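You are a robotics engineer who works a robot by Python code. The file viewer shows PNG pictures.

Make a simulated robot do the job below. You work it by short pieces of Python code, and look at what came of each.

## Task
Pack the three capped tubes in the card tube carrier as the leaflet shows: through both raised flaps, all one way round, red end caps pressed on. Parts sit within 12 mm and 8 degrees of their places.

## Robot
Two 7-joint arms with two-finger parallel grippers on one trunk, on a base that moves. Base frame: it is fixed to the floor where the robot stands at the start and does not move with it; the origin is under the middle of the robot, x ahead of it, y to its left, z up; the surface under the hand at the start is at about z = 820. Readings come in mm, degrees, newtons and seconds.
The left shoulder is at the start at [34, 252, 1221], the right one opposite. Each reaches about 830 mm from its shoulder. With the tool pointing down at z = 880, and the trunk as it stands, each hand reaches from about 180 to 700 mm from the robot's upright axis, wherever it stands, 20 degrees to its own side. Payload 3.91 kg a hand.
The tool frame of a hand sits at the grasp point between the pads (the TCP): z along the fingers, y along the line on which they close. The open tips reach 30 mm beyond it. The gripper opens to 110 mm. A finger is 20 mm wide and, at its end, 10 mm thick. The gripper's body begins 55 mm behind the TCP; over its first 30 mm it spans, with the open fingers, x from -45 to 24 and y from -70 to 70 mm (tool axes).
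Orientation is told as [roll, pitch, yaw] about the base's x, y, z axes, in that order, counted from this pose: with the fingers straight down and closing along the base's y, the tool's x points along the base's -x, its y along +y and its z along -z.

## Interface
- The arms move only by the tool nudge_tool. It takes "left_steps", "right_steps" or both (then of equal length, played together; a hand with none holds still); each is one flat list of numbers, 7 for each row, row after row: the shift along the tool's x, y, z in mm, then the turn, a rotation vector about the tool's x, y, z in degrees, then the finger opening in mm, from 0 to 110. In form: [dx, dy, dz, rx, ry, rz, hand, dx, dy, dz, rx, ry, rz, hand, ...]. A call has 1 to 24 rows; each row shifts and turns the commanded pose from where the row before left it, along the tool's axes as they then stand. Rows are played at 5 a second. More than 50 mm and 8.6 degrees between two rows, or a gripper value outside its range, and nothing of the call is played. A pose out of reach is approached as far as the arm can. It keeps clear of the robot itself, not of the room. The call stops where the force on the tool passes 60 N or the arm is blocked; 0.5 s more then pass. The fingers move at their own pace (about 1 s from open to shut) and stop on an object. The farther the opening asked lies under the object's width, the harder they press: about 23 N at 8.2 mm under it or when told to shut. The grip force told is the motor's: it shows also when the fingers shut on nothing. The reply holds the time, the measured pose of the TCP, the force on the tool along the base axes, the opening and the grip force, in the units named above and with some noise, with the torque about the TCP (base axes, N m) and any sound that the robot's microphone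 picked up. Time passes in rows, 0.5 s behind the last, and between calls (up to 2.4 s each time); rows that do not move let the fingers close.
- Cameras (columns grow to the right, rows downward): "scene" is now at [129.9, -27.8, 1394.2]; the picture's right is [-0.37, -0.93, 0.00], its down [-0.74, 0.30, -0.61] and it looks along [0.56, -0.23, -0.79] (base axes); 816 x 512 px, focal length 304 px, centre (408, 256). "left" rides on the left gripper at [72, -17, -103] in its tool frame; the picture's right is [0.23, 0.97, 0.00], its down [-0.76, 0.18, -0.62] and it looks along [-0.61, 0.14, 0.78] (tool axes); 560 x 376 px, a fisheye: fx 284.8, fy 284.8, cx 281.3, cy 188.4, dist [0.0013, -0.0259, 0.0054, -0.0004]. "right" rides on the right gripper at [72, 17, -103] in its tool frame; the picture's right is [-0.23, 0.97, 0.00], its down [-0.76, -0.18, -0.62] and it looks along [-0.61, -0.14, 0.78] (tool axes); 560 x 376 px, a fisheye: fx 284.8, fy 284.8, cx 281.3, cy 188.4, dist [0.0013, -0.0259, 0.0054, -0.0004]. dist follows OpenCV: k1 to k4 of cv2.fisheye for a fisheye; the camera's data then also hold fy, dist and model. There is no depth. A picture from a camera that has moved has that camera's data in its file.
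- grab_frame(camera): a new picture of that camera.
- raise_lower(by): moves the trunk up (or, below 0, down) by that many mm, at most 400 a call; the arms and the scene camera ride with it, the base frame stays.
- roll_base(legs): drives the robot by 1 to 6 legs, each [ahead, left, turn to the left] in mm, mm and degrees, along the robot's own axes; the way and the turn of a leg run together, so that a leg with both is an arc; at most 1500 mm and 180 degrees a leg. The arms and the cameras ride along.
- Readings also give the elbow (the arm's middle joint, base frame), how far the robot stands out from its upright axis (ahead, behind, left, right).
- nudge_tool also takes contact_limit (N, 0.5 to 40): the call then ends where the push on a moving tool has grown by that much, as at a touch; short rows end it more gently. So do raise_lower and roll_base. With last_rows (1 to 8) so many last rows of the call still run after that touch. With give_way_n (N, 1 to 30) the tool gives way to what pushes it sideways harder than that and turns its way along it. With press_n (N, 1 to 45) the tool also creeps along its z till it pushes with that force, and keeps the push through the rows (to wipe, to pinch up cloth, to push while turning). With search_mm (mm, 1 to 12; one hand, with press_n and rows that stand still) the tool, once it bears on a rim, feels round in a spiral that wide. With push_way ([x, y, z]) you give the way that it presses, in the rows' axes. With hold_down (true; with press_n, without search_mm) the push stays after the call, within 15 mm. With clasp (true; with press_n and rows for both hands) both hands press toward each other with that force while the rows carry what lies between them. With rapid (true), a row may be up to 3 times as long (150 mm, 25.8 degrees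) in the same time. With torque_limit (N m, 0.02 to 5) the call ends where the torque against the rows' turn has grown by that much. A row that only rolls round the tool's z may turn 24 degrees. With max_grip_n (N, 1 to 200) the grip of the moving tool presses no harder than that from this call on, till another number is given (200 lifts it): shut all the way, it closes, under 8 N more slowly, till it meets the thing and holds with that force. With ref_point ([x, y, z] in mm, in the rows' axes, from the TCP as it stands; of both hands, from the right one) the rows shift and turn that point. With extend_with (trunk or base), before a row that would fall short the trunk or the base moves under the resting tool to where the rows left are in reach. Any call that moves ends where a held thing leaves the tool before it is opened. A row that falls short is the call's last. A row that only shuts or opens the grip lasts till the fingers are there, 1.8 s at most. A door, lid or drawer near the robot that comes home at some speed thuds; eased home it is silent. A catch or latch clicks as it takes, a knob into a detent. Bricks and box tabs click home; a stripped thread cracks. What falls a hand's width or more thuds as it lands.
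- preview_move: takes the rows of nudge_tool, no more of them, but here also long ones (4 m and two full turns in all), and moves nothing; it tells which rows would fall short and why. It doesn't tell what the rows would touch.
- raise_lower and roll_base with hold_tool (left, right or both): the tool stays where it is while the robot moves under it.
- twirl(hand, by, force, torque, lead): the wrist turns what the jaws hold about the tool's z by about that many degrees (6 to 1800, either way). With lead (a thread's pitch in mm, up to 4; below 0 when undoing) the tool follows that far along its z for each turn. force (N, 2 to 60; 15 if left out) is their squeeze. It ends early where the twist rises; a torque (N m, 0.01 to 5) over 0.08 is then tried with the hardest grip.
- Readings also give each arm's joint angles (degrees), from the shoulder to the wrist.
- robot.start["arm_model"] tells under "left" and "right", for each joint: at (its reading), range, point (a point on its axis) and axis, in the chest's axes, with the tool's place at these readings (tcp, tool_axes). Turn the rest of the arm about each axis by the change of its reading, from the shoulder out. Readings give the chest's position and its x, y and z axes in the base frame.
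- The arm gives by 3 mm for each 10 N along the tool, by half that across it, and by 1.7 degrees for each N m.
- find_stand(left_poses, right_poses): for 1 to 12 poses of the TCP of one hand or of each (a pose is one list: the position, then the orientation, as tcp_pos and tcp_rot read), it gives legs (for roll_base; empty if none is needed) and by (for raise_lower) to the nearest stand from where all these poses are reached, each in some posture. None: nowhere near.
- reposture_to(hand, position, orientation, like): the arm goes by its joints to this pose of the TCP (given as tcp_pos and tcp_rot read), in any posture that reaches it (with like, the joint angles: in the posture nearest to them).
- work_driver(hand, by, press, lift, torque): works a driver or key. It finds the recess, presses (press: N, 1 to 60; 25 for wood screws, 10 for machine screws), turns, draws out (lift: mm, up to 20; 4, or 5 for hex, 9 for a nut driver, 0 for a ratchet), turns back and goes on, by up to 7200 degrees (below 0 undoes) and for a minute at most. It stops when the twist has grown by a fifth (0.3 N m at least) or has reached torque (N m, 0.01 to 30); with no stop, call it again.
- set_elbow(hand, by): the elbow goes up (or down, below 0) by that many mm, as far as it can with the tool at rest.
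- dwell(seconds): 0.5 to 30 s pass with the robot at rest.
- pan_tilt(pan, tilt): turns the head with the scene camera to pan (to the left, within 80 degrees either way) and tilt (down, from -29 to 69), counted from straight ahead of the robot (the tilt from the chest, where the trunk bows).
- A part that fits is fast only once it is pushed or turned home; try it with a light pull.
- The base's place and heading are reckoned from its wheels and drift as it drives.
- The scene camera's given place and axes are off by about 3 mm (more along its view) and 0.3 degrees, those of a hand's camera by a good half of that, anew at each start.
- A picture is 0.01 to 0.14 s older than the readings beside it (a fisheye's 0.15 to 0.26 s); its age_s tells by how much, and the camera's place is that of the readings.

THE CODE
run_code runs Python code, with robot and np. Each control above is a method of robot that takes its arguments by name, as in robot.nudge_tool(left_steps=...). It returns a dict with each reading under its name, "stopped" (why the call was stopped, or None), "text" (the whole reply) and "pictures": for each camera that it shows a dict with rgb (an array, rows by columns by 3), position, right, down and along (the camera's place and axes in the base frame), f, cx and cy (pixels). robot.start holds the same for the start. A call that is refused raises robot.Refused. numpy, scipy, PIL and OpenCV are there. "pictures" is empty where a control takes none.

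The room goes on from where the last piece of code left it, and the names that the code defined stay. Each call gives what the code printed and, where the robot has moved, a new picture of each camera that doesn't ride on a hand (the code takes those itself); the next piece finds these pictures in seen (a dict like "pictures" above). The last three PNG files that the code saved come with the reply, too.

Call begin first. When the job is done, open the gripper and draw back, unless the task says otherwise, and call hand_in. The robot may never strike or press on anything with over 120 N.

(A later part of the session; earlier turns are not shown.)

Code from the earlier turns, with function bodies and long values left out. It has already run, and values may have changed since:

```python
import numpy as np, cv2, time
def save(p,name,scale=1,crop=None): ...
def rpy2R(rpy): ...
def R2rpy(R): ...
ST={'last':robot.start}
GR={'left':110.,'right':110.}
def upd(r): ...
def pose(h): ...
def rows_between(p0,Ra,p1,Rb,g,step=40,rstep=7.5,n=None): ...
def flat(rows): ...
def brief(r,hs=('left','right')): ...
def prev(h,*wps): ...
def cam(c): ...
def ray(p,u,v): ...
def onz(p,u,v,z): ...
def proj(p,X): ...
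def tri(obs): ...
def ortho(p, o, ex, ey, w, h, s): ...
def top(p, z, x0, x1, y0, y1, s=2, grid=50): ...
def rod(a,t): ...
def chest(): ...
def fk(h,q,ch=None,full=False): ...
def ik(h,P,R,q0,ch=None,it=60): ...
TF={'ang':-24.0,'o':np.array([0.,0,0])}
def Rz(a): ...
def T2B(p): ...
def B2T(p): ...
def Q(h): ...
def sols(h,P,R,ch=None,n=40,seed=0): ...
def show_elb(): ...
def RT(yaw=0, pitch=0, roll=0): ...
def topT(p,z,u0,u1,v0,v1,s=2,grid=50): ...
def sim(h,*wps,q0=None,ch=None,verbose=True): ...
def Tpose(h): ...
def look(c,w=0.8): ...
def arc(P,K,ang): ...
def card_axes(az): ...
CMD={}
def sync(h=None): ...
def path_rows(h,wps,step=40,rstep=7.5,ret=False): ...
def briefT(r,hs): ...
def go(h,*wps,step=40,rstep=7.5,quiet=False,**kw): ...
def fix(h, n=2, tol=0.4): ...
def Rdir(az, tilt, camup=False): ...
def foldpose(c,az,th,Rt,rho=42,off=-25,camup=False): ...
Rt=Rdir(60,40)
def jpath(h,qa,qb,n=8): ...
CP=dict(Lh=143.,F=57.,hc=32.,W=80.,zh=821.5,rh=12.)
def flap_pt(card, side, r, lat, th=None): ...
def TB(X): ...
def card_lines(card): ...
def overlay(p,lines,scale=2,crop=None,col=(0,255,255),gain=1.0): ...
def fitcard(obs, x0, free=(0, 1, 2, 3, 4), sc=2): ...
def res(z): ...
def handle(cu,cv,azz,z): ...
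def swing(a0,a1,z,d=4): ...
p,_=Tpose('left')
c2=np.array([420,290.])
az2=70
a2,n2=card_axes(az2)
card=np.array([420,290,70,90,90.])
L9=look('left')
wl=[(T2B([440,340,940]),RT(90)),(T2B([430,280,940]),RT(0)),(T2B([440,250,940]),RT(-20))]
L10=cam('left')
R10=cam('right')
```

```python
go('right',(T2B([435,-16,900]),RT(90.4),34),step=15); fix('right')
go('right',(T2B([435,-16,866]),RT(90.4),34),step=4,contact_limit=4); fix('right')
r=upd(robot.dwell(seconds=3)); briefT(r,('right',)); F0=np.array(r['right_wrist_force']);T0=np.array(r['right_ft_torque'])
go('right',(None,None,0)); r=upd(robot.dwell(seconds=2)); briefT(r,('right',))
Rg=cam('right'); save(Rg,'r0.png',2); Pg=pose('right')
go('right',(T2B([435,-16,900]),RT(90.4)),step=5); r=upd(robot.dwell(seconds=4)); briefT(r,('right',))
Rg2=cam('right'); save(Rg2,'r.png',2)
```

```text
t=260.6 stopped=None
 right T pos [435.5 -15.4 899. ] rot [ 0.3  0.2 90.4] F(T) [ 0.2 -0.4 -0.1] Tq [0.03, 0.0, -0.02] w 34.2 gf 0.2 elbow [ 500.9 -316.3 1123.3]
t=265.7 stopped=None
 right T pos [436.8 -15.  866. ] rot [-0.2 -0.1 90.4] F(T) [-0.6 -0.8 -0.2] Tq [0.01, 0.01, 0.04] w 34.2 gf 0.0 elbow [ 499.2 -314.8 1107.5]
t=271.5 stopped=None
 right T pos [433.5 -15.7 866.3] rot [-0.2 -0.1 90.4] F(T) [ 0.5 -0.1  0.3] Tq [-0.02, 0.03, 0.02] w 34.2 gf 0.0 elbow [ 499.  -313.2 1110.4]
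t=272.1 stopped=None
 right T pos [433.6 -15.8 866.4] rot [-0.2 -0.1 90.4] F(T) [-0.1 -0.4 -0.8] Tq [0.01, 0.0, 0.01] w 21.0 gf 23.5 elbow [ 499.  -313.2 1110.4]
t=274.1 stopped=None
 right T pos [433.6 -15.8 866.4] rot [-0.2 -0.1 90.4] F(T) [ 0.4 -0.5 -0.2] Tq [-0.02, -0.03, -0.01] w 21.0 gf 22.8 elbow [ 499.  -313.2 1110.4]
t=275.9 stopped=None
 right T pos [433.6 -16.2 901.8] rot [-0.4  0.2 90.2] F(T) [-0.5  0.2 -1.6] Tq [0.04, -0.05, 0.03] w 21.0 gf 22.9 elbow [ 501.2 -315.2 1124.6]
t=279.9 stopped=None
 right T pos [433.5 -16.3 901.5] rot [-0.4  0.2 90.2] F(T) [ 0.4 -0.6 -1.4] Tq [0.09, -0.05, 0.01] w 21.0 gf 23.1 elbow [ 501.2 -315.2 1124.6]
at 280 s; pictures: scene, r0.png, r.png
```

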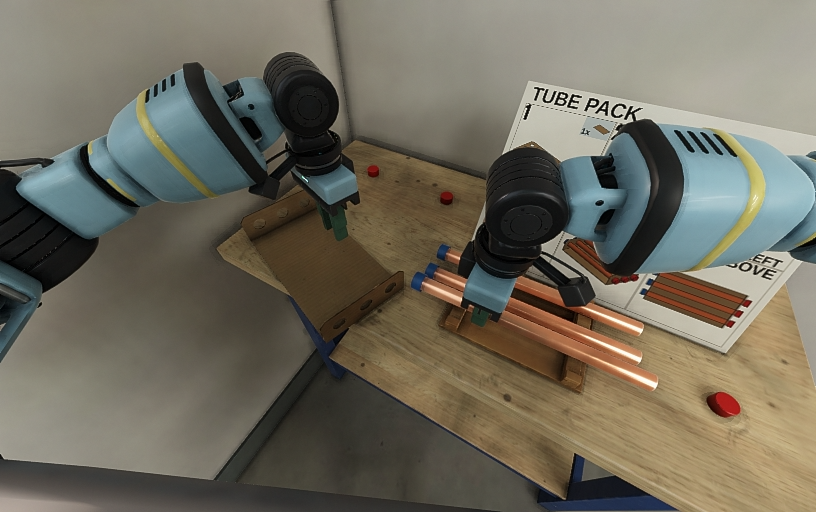

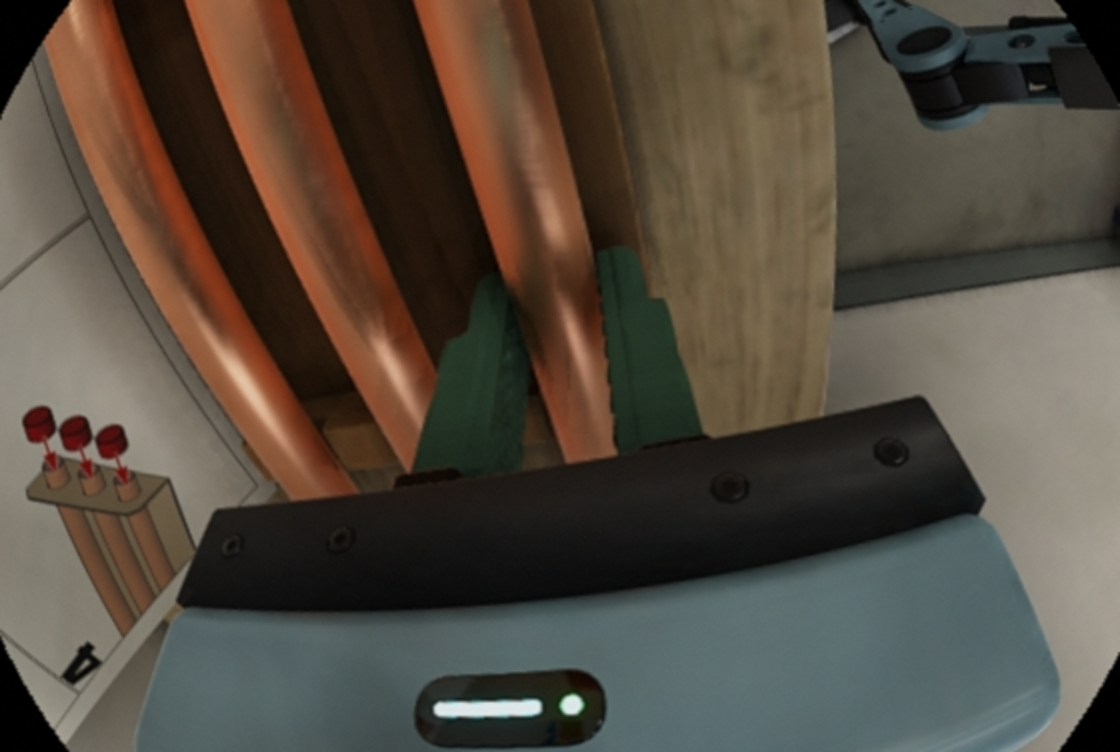

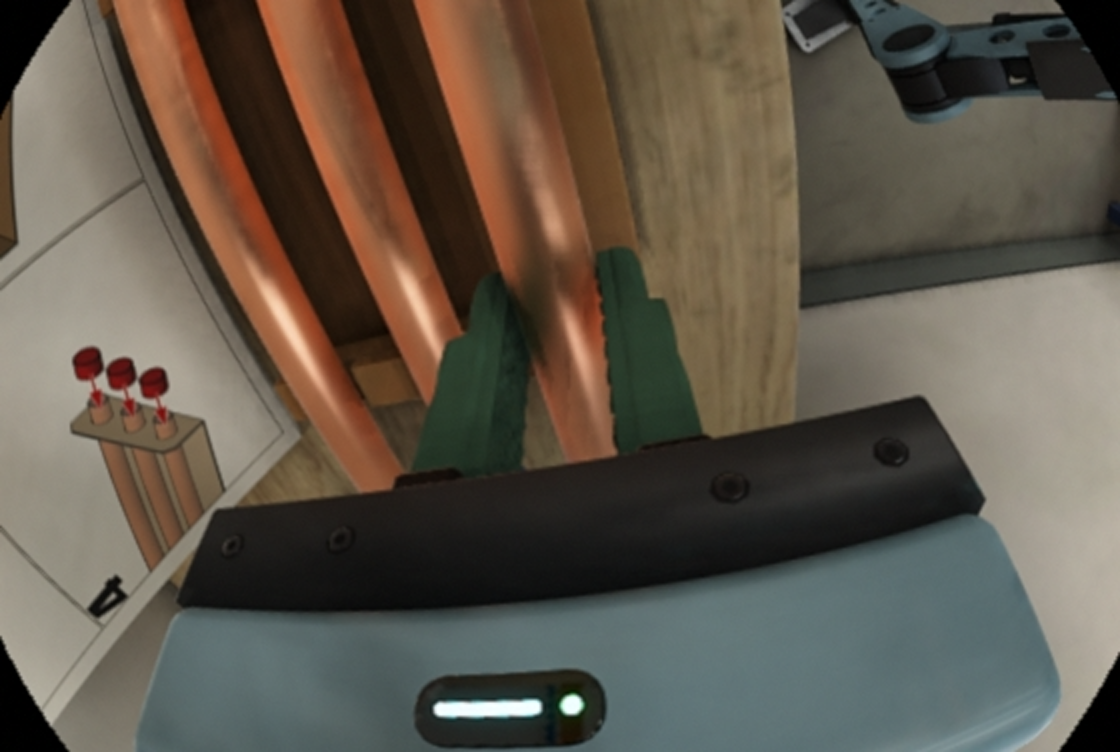

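```python
Pg_T=B2T(Pg[0]); Rg_=Pg[1]
# tube in tool frame (right): tip point and direction
tipB=T2B([436.5,-239,850]); dB=T2B([0.007,-1,0]); dB/=np.linalg.norm(dB)
TUBE={'tip':Rg_.T@(tipB-Pg[0]),'d':Rg_.T@dB}; print(TUBE['tip'],TUBE['d']*100)
lat=50;E=c2-145.5*a2+lat*n2
wps=[(T2B([435,-16,950]),RT(90)),(T2B([350,-40,950]),RT(170)),(T2B([*(E-250*a2),950]),RT(250))]
go('right',*wps,step=15,rstep=5); 
go('right',(T2B([*(E-250*a2),875]),RT(250)),step=10); r=upd(robot.dwell(seconds=1)); briefT(r,('right',))
def tube_now(h='right'):
    p,R=pose(h); return B2T(p+R@TUBE['tip']),(R@TUBE['d'])@Rz(TF['ang'])
def tube_lines(tip,d,L=333,r=11):
    e1=np.cross(d,[0,0,1]);e1/=np.linalg.norm(e1);e2=np.cross(e1,d);ph=np.linspace(0,2*np.pi,37)
    return [tip+r*(np.outer(np.cos(ph),e1)+np.outer(np.sin(ph),e2)),np.linspace(tip,tip-L*d,40)]
def tube_sil(p,tip,d,L=333,r=11):
    o=B2T(p['position'])-tip; o=o-(o@d)*d; D=np.linalg.norm(o); o/=D; s=np.cross(d,o); al=np.arccos(r/D)
    return [np.linspace(tip,tip-L*d,40)+r*(np.cos(al)*o+k*np.sin(al)*s) for k in (-1,1)]+tube_lines(tip,d,L,r)[:1]
print(tube_now())
L11=cam('left'); save(overlay(L11,card_lines(card)+tube_sil(L11,*tube_now()),gain=1.3),'l.png')
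```

```text
[223.2  -1.3  16. ] [100.   -0.   -0.2]
t=288.5 stopped=None
 right T pos [329.4 -97.9 951.9] rot [   0.3   -0.2 -110.2] F(T) [ 0.7 -0.6 -2.2] Tq [-0.04, 0.09, 0.01] w 21.0 gf 22.9 elbow [ 500.1 -356.7 1134.2]
t=290.5 stopped=None
 right T pos [330.3 -99.5 874.8] rot [   0.5    0.  -110.1] F(T) [-0.3  1.  -1.3] Tq [-0.05, 0.04, 0.02] w 21.0 gf 22.8 elbow [ 496.1 -354.3 1085.8]
t=291.5 stopped=None
 right T pos [330.4 -99.5 875.2] rot [   0.5    0.  -110.2] F(T) [ 0.6 -0.1 -1.4] Tq [-0.07, 0.09, -0.05] w 21.0 gf 23.1 elbow [ 496.1 -354.3 1085.8]
(array([406.5, 110.4, 859.2]), array([0.3, 0.9, 0. ]))
at 292 s; pictures: scene, l.png
```

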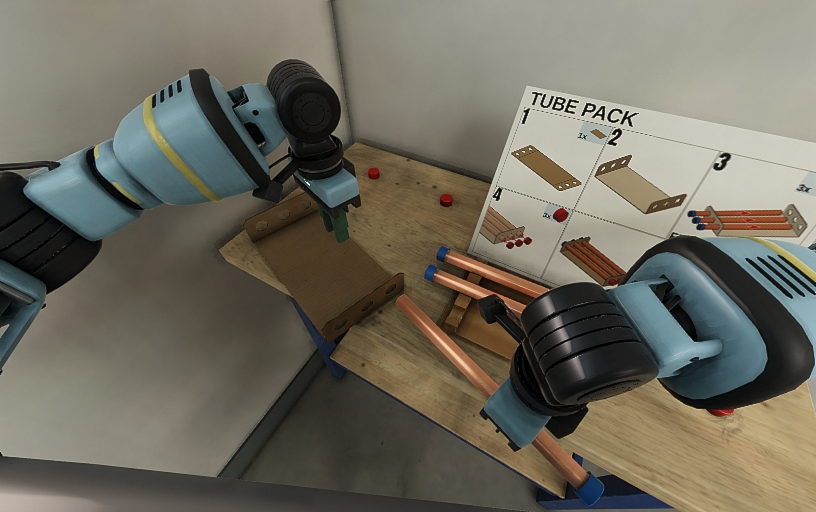

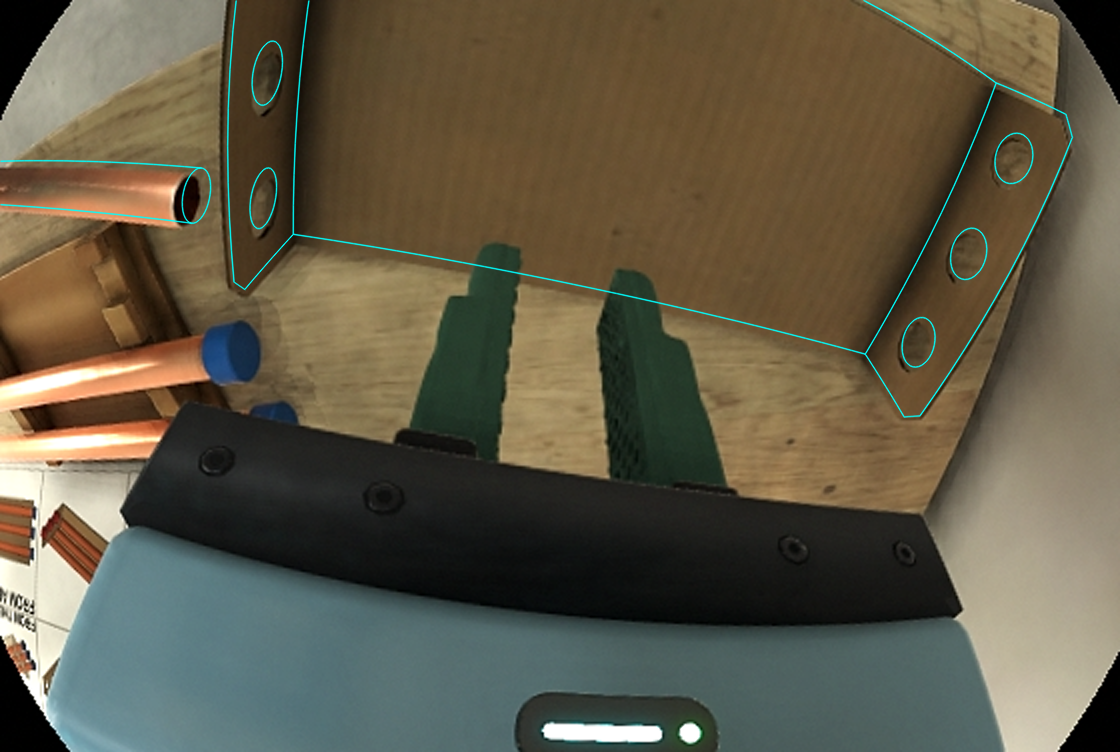

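```python
def cpt(card,s,lat,z):
    a,n=card_axes(card[2]); return T2B([*(np.array(card[:2])+(s-CP['Lh'])*a+lat*n),z])
def cco(card,XT):
    a,n=card_axes(card[2]); d=np.array(XT[:2])-card[:2]; return np.array([d@a+CP['Lh'],d@n,XT[2]])
RA=Rdir(card[2]-180,55)
wl=[(cpt(card,110,30,940),RT(-65,-10),70),(cpt(card,87,30,930),RA),(cpt(card,87,30,865),RA)]
sim('left',*wl); prev('left',*wl)
for w in wl[1:]:
    print('cam',cco(card,B2T(w[0]+w[1]@np.array([72,-17,-103]))))
```

```text
ok [106.2  35.8 -71.2  93.3  86.3 -93.7 -33.3] elbow [ 148.2  405.8 1067.9] wrist [ 422.1  276.3 1127.1] elbow vmax 406
ok [ 100.5   30.5  -65.3   75.9  106.7 -100.8  -86.9] elbow [ 165.9  385.1 1038.4] wrist [ 465.5  327.2 1085.6] elbow vmax 406
ok [ 95.3  29.8 -67.5  73.3 103.  -96.2 -92.1] elbow [ 161.2  378.5 1010.8] wrist [ 465.5  327.2 1020.6] elbow vmax 382
every row is in reach
cam [205.1  13.  973.1]
cam [205.1  13.  908.1]
at 292 s; pictures: scene
```

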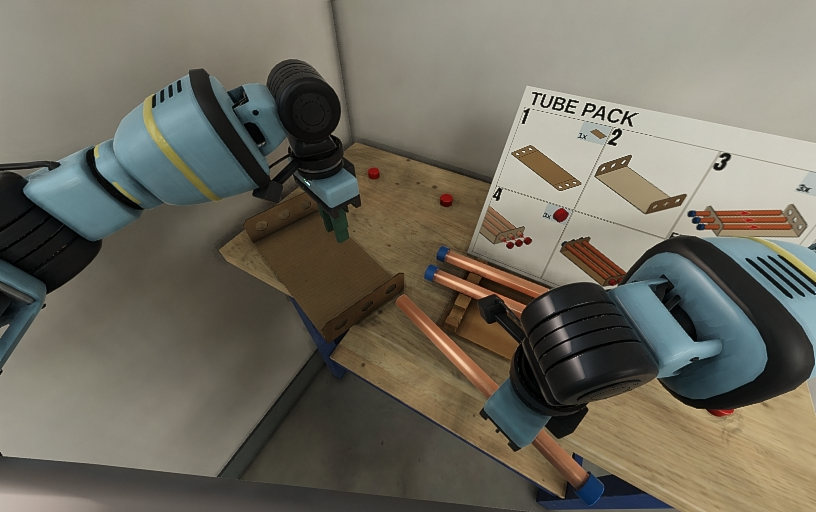

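```python
go('left',*wl[:2],step=15,rstep=6); upd(robot.dwell(seconds=.6))
go('left',wl[2],step=6,contact_limit=3); r=upd(robot.dwell(seconds=.8)); briefT(r,('left','right'))
L12=cam('left'); save(overlay(L12,card_lines(card)+tube_sil(L12,*tube_now()),gain=1.3),'l.png')
```

```text
t=295.3 stopped=None
 left T pos [429.4 224.3 930.4] rot [   0.2  -35.2 -110.2] F(T) [ 0.3 -0.2  0.2] Tq [0.01, -0.02, 0.0] w 70.1 gf 0.1 elbow [ 167.1  382.7 1031.4]
t=298.9 stopped=None
 left T pos [427.1 225.1 864.9] rot [   0.1  -35.4 -110. ] F(T) [0.1 0.7 0. ] Tq [0.03, -0.02, 0.0] w 70.1 gf 0.0 elbow [ 160.8  380.4 1009.6]
t=299.7 stopped=None
 left T pos [427.1 225.  865.3] rot [   0.1  -35.4 -110. ] F(T) [0.2 0.4 0.3] Tq [-0.03, -0.03, 0.02] w 70.1 gf 0.0 elbow [ 160.8  380.4 1009.6]
 right T pos [330.3 -99.5 875.2] rot [   0.5    0.  -110.2] F(T) [-0.3 -0.1 -1.7] Tq [-0.07, 0.09, 0.03] w 21.0 gf 23.4 elbow [ 496.1 -354.3 1085.8]
at 300 s; pictures: scene, l.png
```

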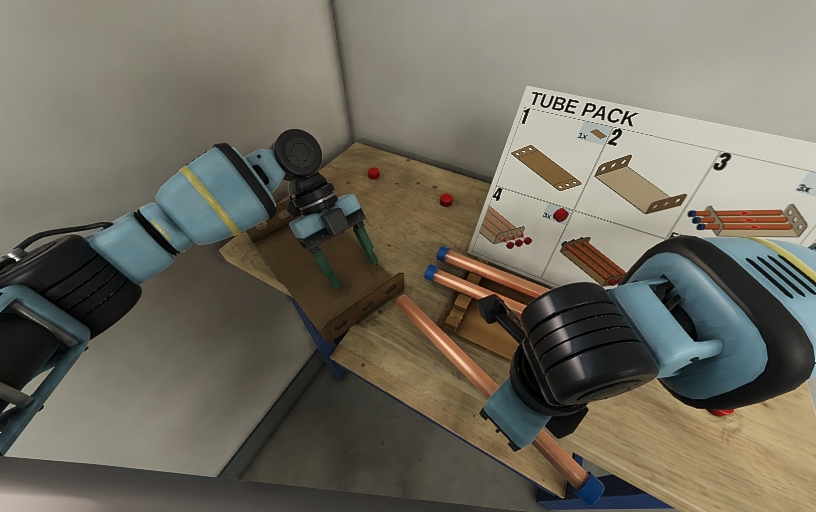

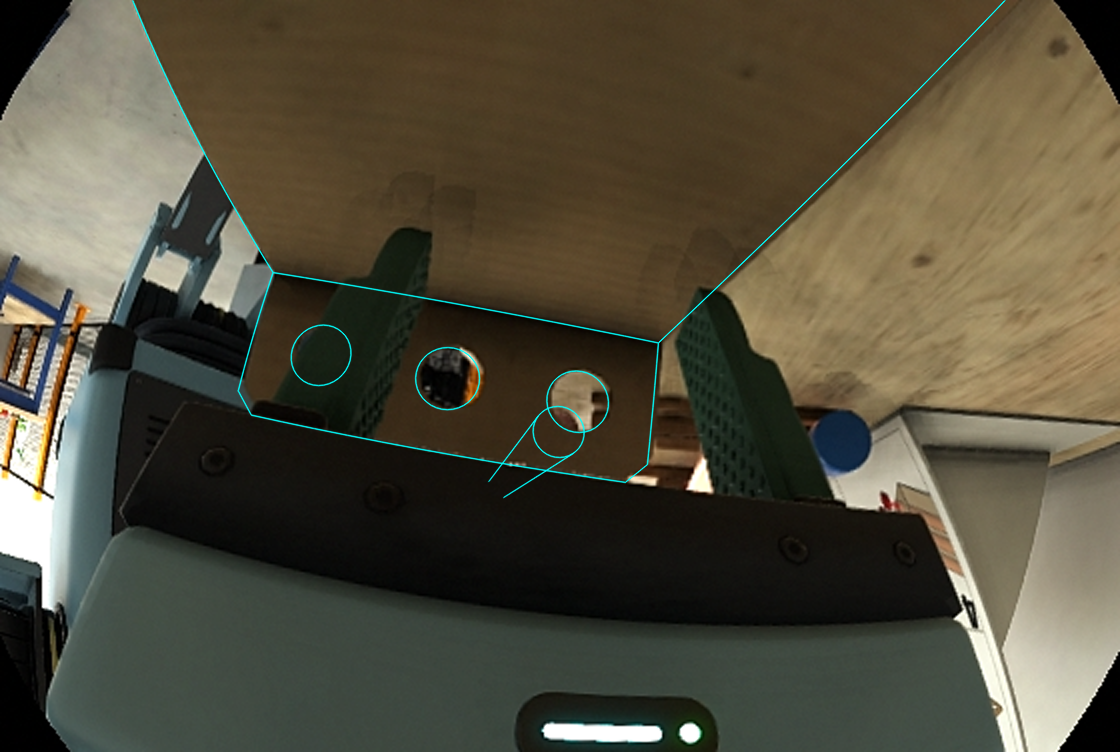

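```python
def hold(h,force=5):
    p,R=pose(h); pw=R.T@np.array([0,0,-1.])
    r=upd(robot.nudge_tool(**{h+'_steps':[0,0,0,0,0,0,GR[h]]*6},press_n=force,hold_down=True,push_way=[float(x) for x in pw])); briefT(r,(h,)); return r
go('left',(cpt(card,87,30,849),RA),step=1.5,contact_limit=2.5); hold('left',5)
TUBE['tip'][0]=220.
def flapview(p,card,s,lat,half=20,sc=14,z=852,gain=1.5,rings=()):
    a,n=card_axes(card[2]); nB=Rz(TF['ang'])@np.r_[n,0]
    im=ortho(p,cpt(card,s,lat-half,z+half),nB,[0,0,-1],2*half,2*half,sc); im=np.clip(im*gain,0,255).astype(np.uint8).copy()
    for k in range(-15,16,5):
        q=int((half+k)*sc); cv2.line(im,(q,0),(q,8 if k else 18),(255,255,0),1); cv2.line(im,(0,q),(8 if k else 18,q),(255,255,0),1)
    for (dl,dz,r,col) in rings: cv2.circle(im,(int((half+dl)*sc),int((half-dz)*sc)),int(r*sc),col,1,cv2.LINE_AA)
    return im
def tubepose(card,s,lat,z,pitch=0,dyaw=0,h='right'):
    # TCP pose that puts the tube tip at card coords (s,lat,z), tube along the card axis (pitch>0: nose up)
    R=RT(card[2]+180+dyaw,pitch)
    return cpt(card,s,lat,z)-R@TUBE['tip'],R
print(tubepose(card,0,0,0,5)[1][:,0])
go('right',tubepose(card,-8,50,853),step=4,contact_limit=3); r=upd(robot.dwell(seconds=1)); briefT(r,('left','right'))
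print(cco(card,tube_now()[0]))
L13=cam('left'); save(overlay(L13,card_lines(card)+tube_sil(L13,*tube_now()),gain=1.3,scale=5,crop=(190,130,380,260)),'l.png'); save(flapview(L13,card,0,50),'f.png')
```

```text
t=302.2 stopped=stopped in row 10 (left hand): the force on the tool changed by as much as was asked; the commanded pose now lies on the row's line, as far along as the tool got
 left T pos [429.6 224.6 854.1] rot [   0.   -35.4 -109.9] F(T) [-0.1  0.6  0.5] Tq [0.04, 0.02, -0.03] w 70.1 gf 0.0 elbow [ 160.8  377.6 1003.4]
t=304.2 stopped=None
 left T pos [429.5 224.6 853.9] rot [   0.1  -35.4 -110. ] F(T) [0.6 0.9 4. ] Tq [0.02, 0.0, -0.06] w 70.1 gf 0.2 elbow [ 161.8  376.8 1002.5]
[0.7 0.7 0.1]
t=305.8 stopped=None
 right T pos [338.3 -78.8 868.9] rot [   0.5    0.  -110.1] F(T) [ 0.4  0.6 -2.5] Tq [-0.07, 0.02, 0.06] w 21.0 gf 22.7 elbow [ 496.6 -341.2 1082.4]
t=306.8 stopped=None
 left T pos [429.6 224.6 853.9] rot [   0.1  -35.3 -109.8] F(T) [-0.3  0.3  4.4] Tq [0.0, 0.1, 0.03] w 70.1 gf 0.2 elbow [ 161.8  376.8 1002.5]
 right T pos [338.  -79.2 868.5] rot [   0.5    0.  -110.2] F(T) [ 0.8  0.6 -1.8] Tq [-0.04, 0.04, 0.04] w 21.0 gf 23.2 elbow [ 498.  -341.4 1082.1]
[ -9.4  48.9 852.5]
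at 307 s; pictures: scene, l.png, f.png
```

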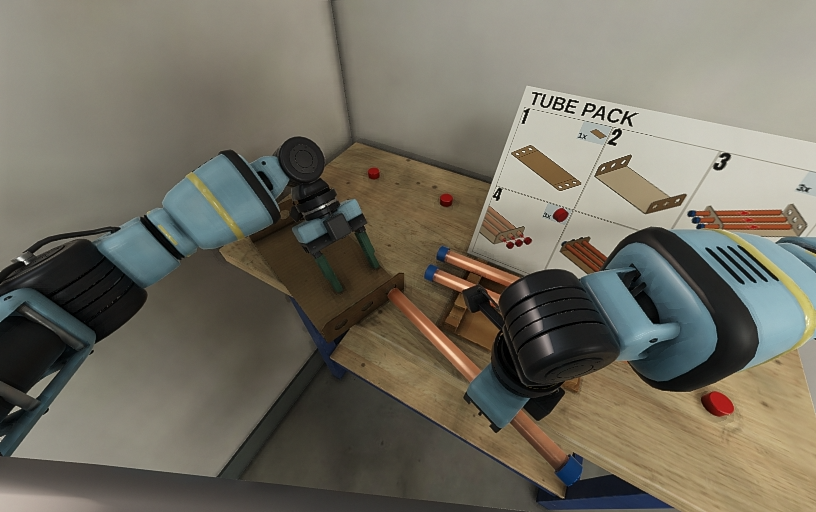

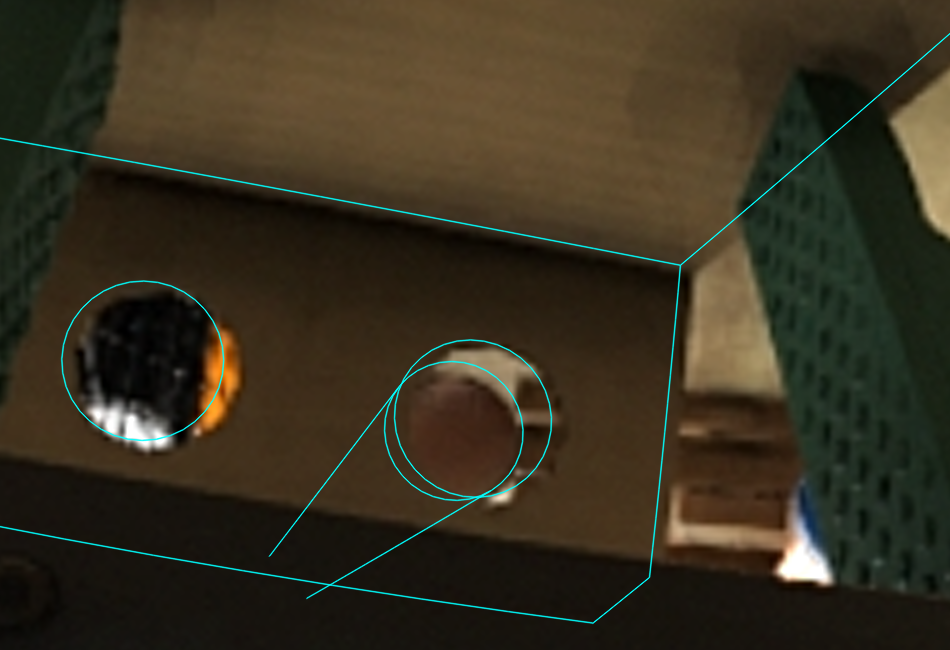

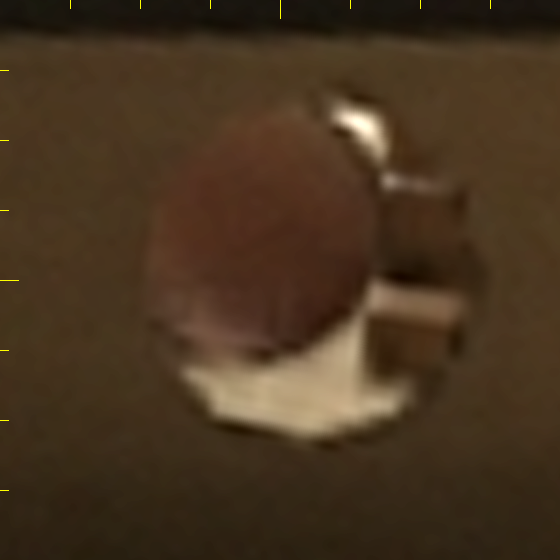

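```python
def cvec(card,ds,dl,dz):
    a,n=card_axes(card[2]); return Rz(TF['ang'])@np.r_[ds*a+dl*n,dz]
def rel(h,ds,dl,dz,step=1.5,w=0.8,**kw):
    p,R=CMD[h]; r=go(h,(p+cvec(card,ds,dl,dz),R),step=step,quiet=True,**kw); upd(robot.dwell(seconds=w)); return r
def tstat():
    r=ST['last']; t,d=tube_now(); a,n=card_axes(card[2]); F=np.array(r['right_wrist_force'])@Rz(TF['ang'])
    print('tip',cco(card,t),'dir(deg) %.2f %.2f'%(np.degrees(d[:2]@n),np.degrees(d[2])),'F s,l,z',np.array([F[:2]@a,F[:2]@n,F[2]]),'Tq',r['right_ft_torque'],'chest',r['chest position'])
rel('right',4,4.5,-1.7); tstat()
L13=cam('left'); save(flapview(L13,card,0,52.5,z=852.8,rings=[(0,0,12.2,(0,255,255))]),'f.png')
```

```text
tip [ -4.7  54.2 851.2] dir(deg) 0.20 0.10 F s,l,z [ 0.1  0.2 -2.2] Tq [-0.07, 0.04, 0.03] chest [-0.8, -113.3, 1128.5]
at 309 s; pictures: scene, f.png
```

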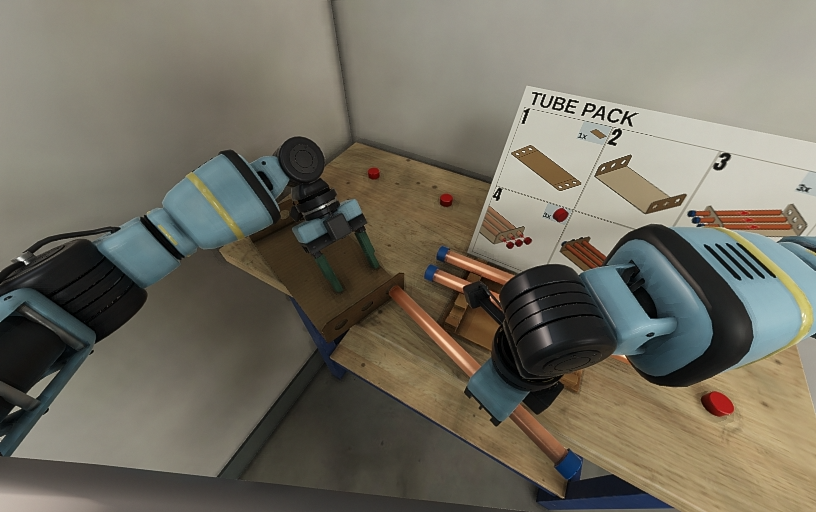

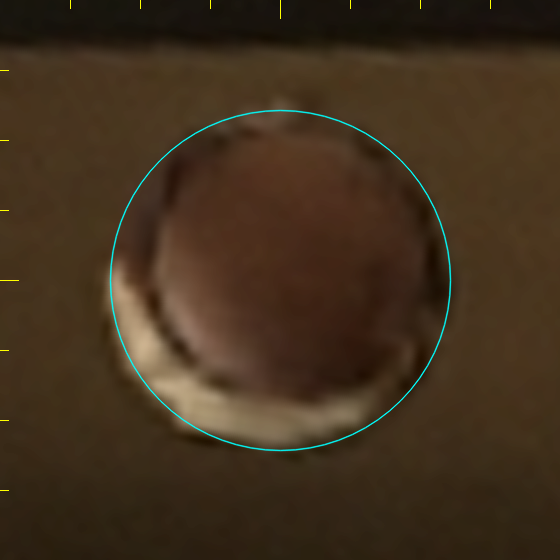

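```python
rel('right',2.5,-1.3,-0.4); tstat()
L13=cam('left'); save(flapview(L13,card,0,52.5,z=852.8,rings=[(0,0,12.2,(0,255,255))]),'f.png')
```

```text
tip [ -2.7  53.7 851.3] dir(deg) 0.20 0.10 F s,l,z [ 0.  -0.6 -1.8] Tq [-0.04, 0.04, -0.05] chest [-0.8, -113.3, 1128.5]
at 310 s; pictures: scene, f.png
```

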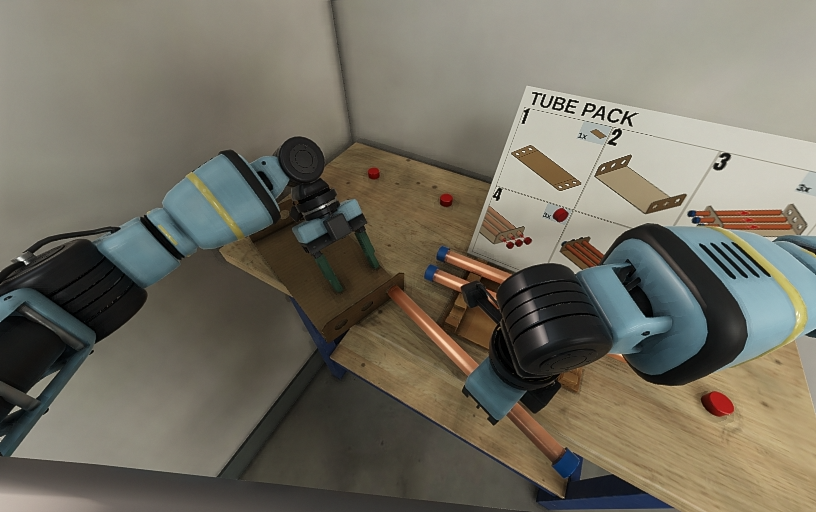

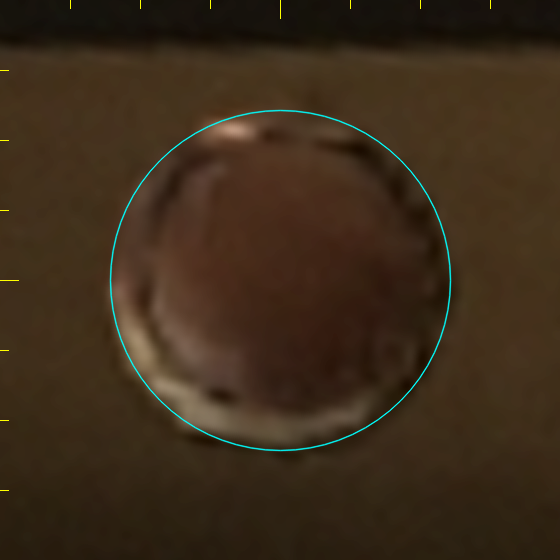

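```python
rel('right',1,-0.7,0,step=1); tstat(); A1=flapview(cam('left'),card,0,52.5,z=852.8,rings=[(0,0,12.2,(0,255,255))])
rel('right',4,0,0,step=0.7); tstat(); A2=flapview(cam('left'),card,0,52.5,z=852.8,rings=[(0,0,12.2,(0,255,255))])
rel('right',4,0,0,step=0.7); tstat(); L13=cam('left'); A3=flapview(L13,card,0,52.5,z=852.8,rings=[(0,0,12.2,(0,255,255))])
save(np.hstack([A1,A2,A3]),'f.png'); save(overlay(L13,card_lines(card),gain=1.3,scale=5,crop=(140,110,380,260)),'l.png')
```

```text
tip [ -1.4  52.6 851.2] dir(deg) 0.20 0.10 F s,l,z [-0.2  0.3 -2.4] Tq [-0.04, 0.07, 0.03] chest [-0.8, -113.3, 1128.5]
tip [  2.5  51.9 851.9] dir(deg) 0.20 0.10 F s,l,z [-0.8 -1.1 -2.3] Tq [-0.04, 0.01, -0.03] chest [-0.8, -113.3, 1128.5]
tip [  6.7  51.8 851.2] dir(deg) 0.20 0.10 F s,l,z [-0.1 -0.1 -1.7] Tq [-0.06, 0.07, -0.01] chest [-0.8, -113.3, 1128.5]
at 316 s; pictures: scene, f.png, l.png
```

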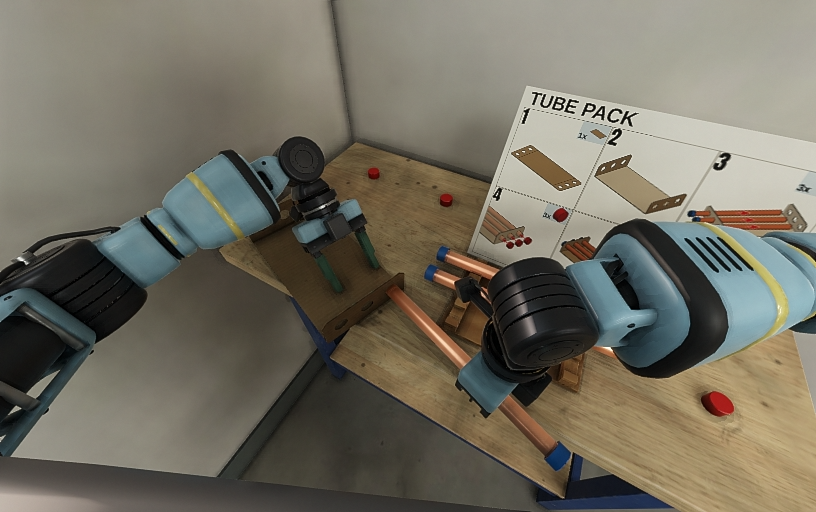

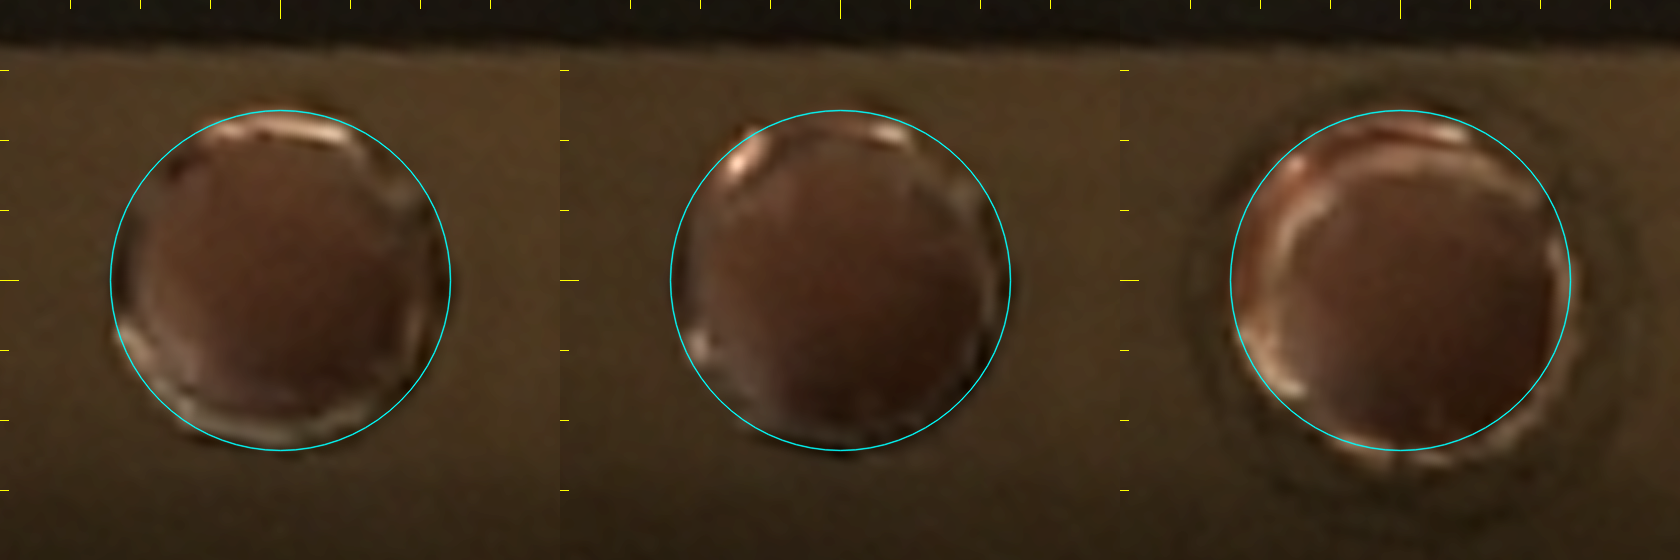

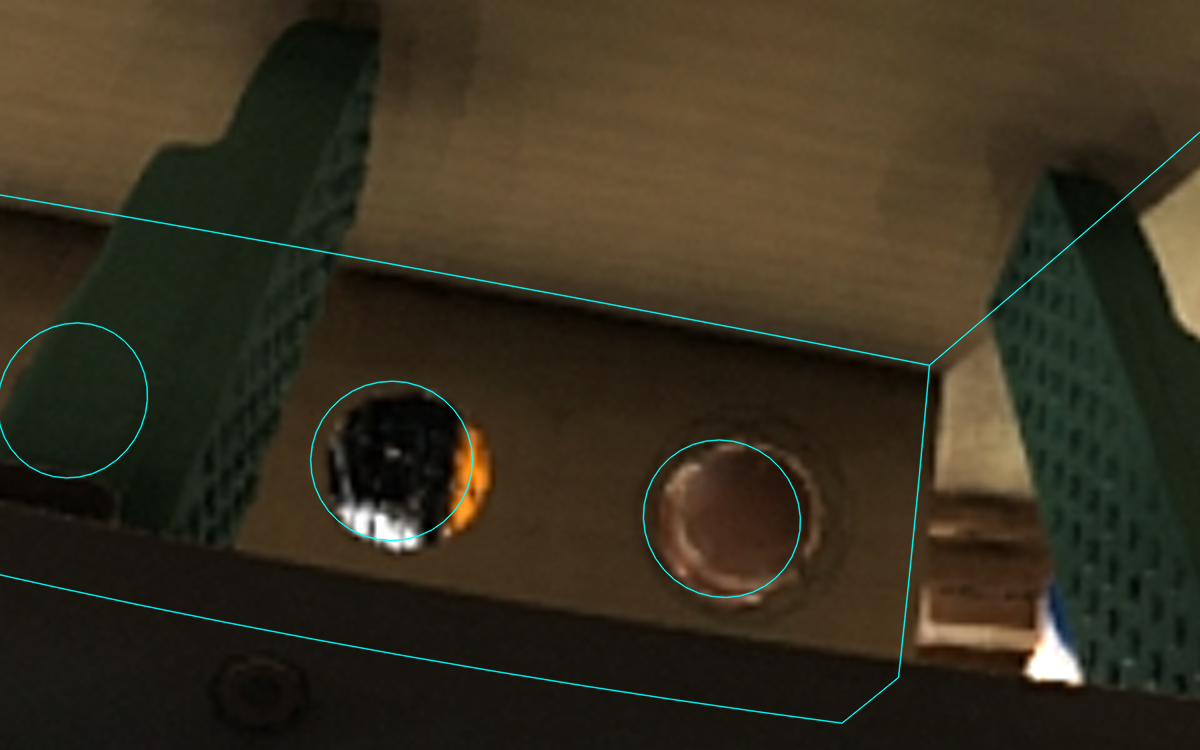

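```python
ims=[]
for d in (20,25,25,25):
    r=rel('right',d,0,0,step=2.5,contact_limit=3); tstat()
    L13=cam('left'); ims.append(overlay(L13,card_lines(card),gain=1.3,scale=3,crop=(170,120,380,270)))
    if r['stopped']: break
briefT(ST['last'],('left','right'))
save(np.vstack([np.hstack(ims[:2]),np.hstack(ims[2:])]) if len(ims)==4 else np.hstack(ims),'f.png')
```

```text
tip [ 27.5  52.5 851.9] dir(deg) 0.20 0.10 F s,l,z [-0.1  0.1 -1.5] Tq [-0.07, 0.06, 0.03] chest [-0.8, -113.3, 1128.5]
tip [ 52.4  52.1 851.7] dir(deg) 0.20 0.10 F s,l,z [-0.5 -1.5 -2. ] Tq [-0.03, 0.03, 0.0] chest [-0.8, -113.3, 1128.5]
tip [ 76.3  51.  852. ] dir(deg) 0.20 0.10 F s,l,z [-0.1 -0.3 -2.3] Tq [-0.02, 0.04, -0.01] chest [-0.8, -113.3, 1128.5]
tip [101.7  51.9 851.6] dir(deg) 0.20 0.10 F s,l,z [-0.   0.3 -1.2] Tq [-0.04, 0.05, -0.01] chest [-0.9, -113.3, 1128.5]
t=328.8 stopped=None
 left T pos [429.6 224.6 853.8] rot [   0.1  -35.2 -110. ] F(T) [-0.4  0.1  7. ] Tq [0.04, 0.15, 0.03] w 70.1 gf 0.0 elbow [ 161.8  376.8 1002.5]
 right T pos [378.9  24.2 867.6] rot [   0.5    0.  -110.2] F(T) [ 0.3 -0.1 -1.2] Tq [-0.04, 0.05, -0.01] w 21.0 gf 22.6 elbow [ 491.8 -263.2 1079.5]
at 329 s; pictures: scene, f.png
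```

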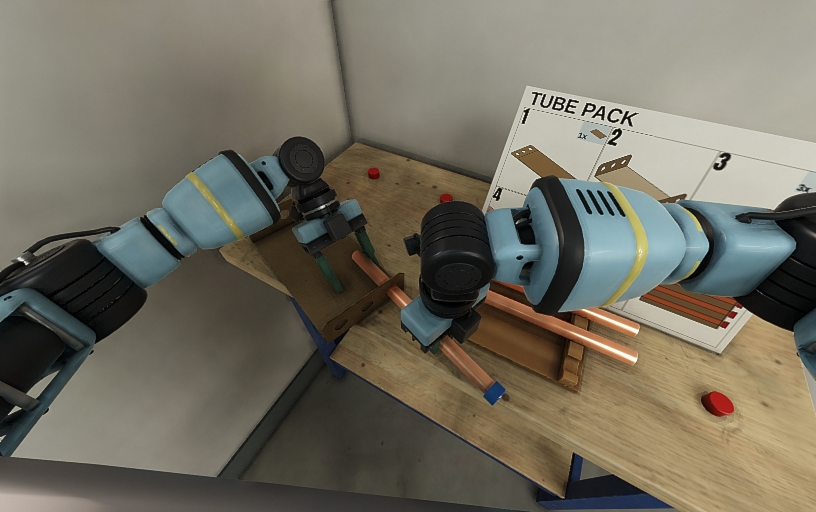

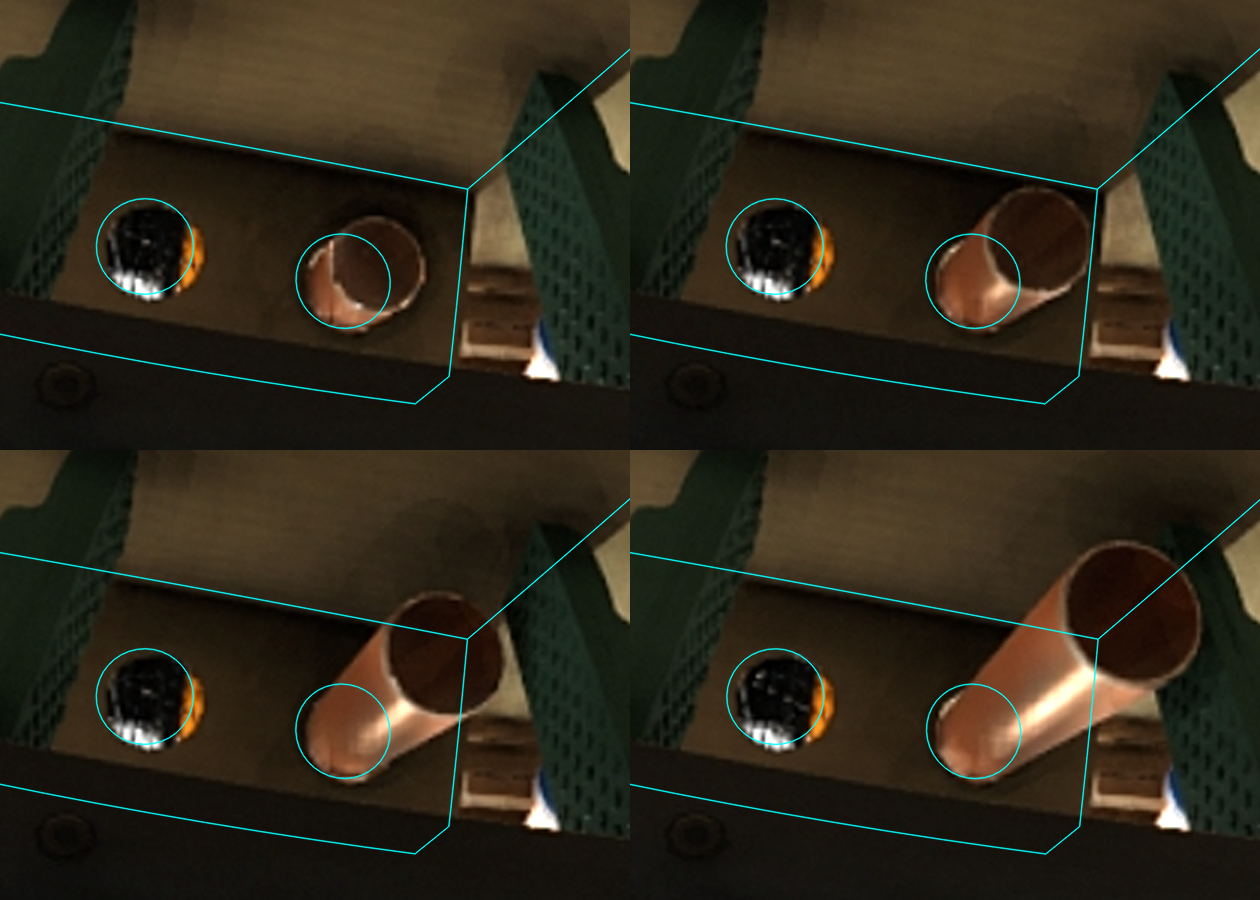

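```python
for d in (25,25,25,22):
    r=rel('right',d,0,0,step=2.5,contact_limit=3); tstat()
    if r['stopped']: break
briefT(ST['last'],('left','right'))
save(overlay(cam('left'),card_lines(card),gain=1.3),'l.png'); Rr=cam('right'); save(overlay(Rr,card_lines(card),gain=1.3),'r.png')
```

```text
tip [124.9  52.5 851.7] dir(deg) 0.20 0.10 F s,l,z [-0.3 -0.6 -3.1] Tq [-0.04, 0.04, -0.02] chest [-0.8, -113.3, 1128.6]
tip [151.1  51.7 852.7] dir(deg) 0.20 0.10 F s,l,z [-0.4  0.1 -1.8] Tq [-0.06, 0.07, -0.01] chest [-0.8, -113.3, 1128.6]
tip [175.9  53.5 852. ] dir(deg) 0.20 0.10 F s,l,z [ 0.4  1.  -2. ] Tq [-0.05, 0.08, 0.0] chest [-0.8, -113.3, 1128.6]
tip [197.8  53.2 852.1] dir(deg) 0.20 0.10 F s,l,z [ 0.8 -0.1 -2.5] Tq [-0.05, 0.05, -0.02] chest [-0.8, -113.3, 1128.6]
t=341.3 stopped=None
 left T pos [429.9 224.6 853.9] rot [   0.1  -35.2 -109.9] F(T) [0.1 0.2 4.3] Tq [0.04, 0.06, 0.01] w 70.1 gf 0.1 elbow [ 161.2  374.5 1002.7]
 right T pos [413.  114.1 868.1] rot [   0.5    0.  -110.2] F(T) [ 0.2  0.8 -2.5] Tq [-0.05, 0.05, -0.02] w 21.0 gf 23.0 elbow [ 468.2 -189.2 1082.2]
at 341 s; pictures: scene, l.png, r.png
```

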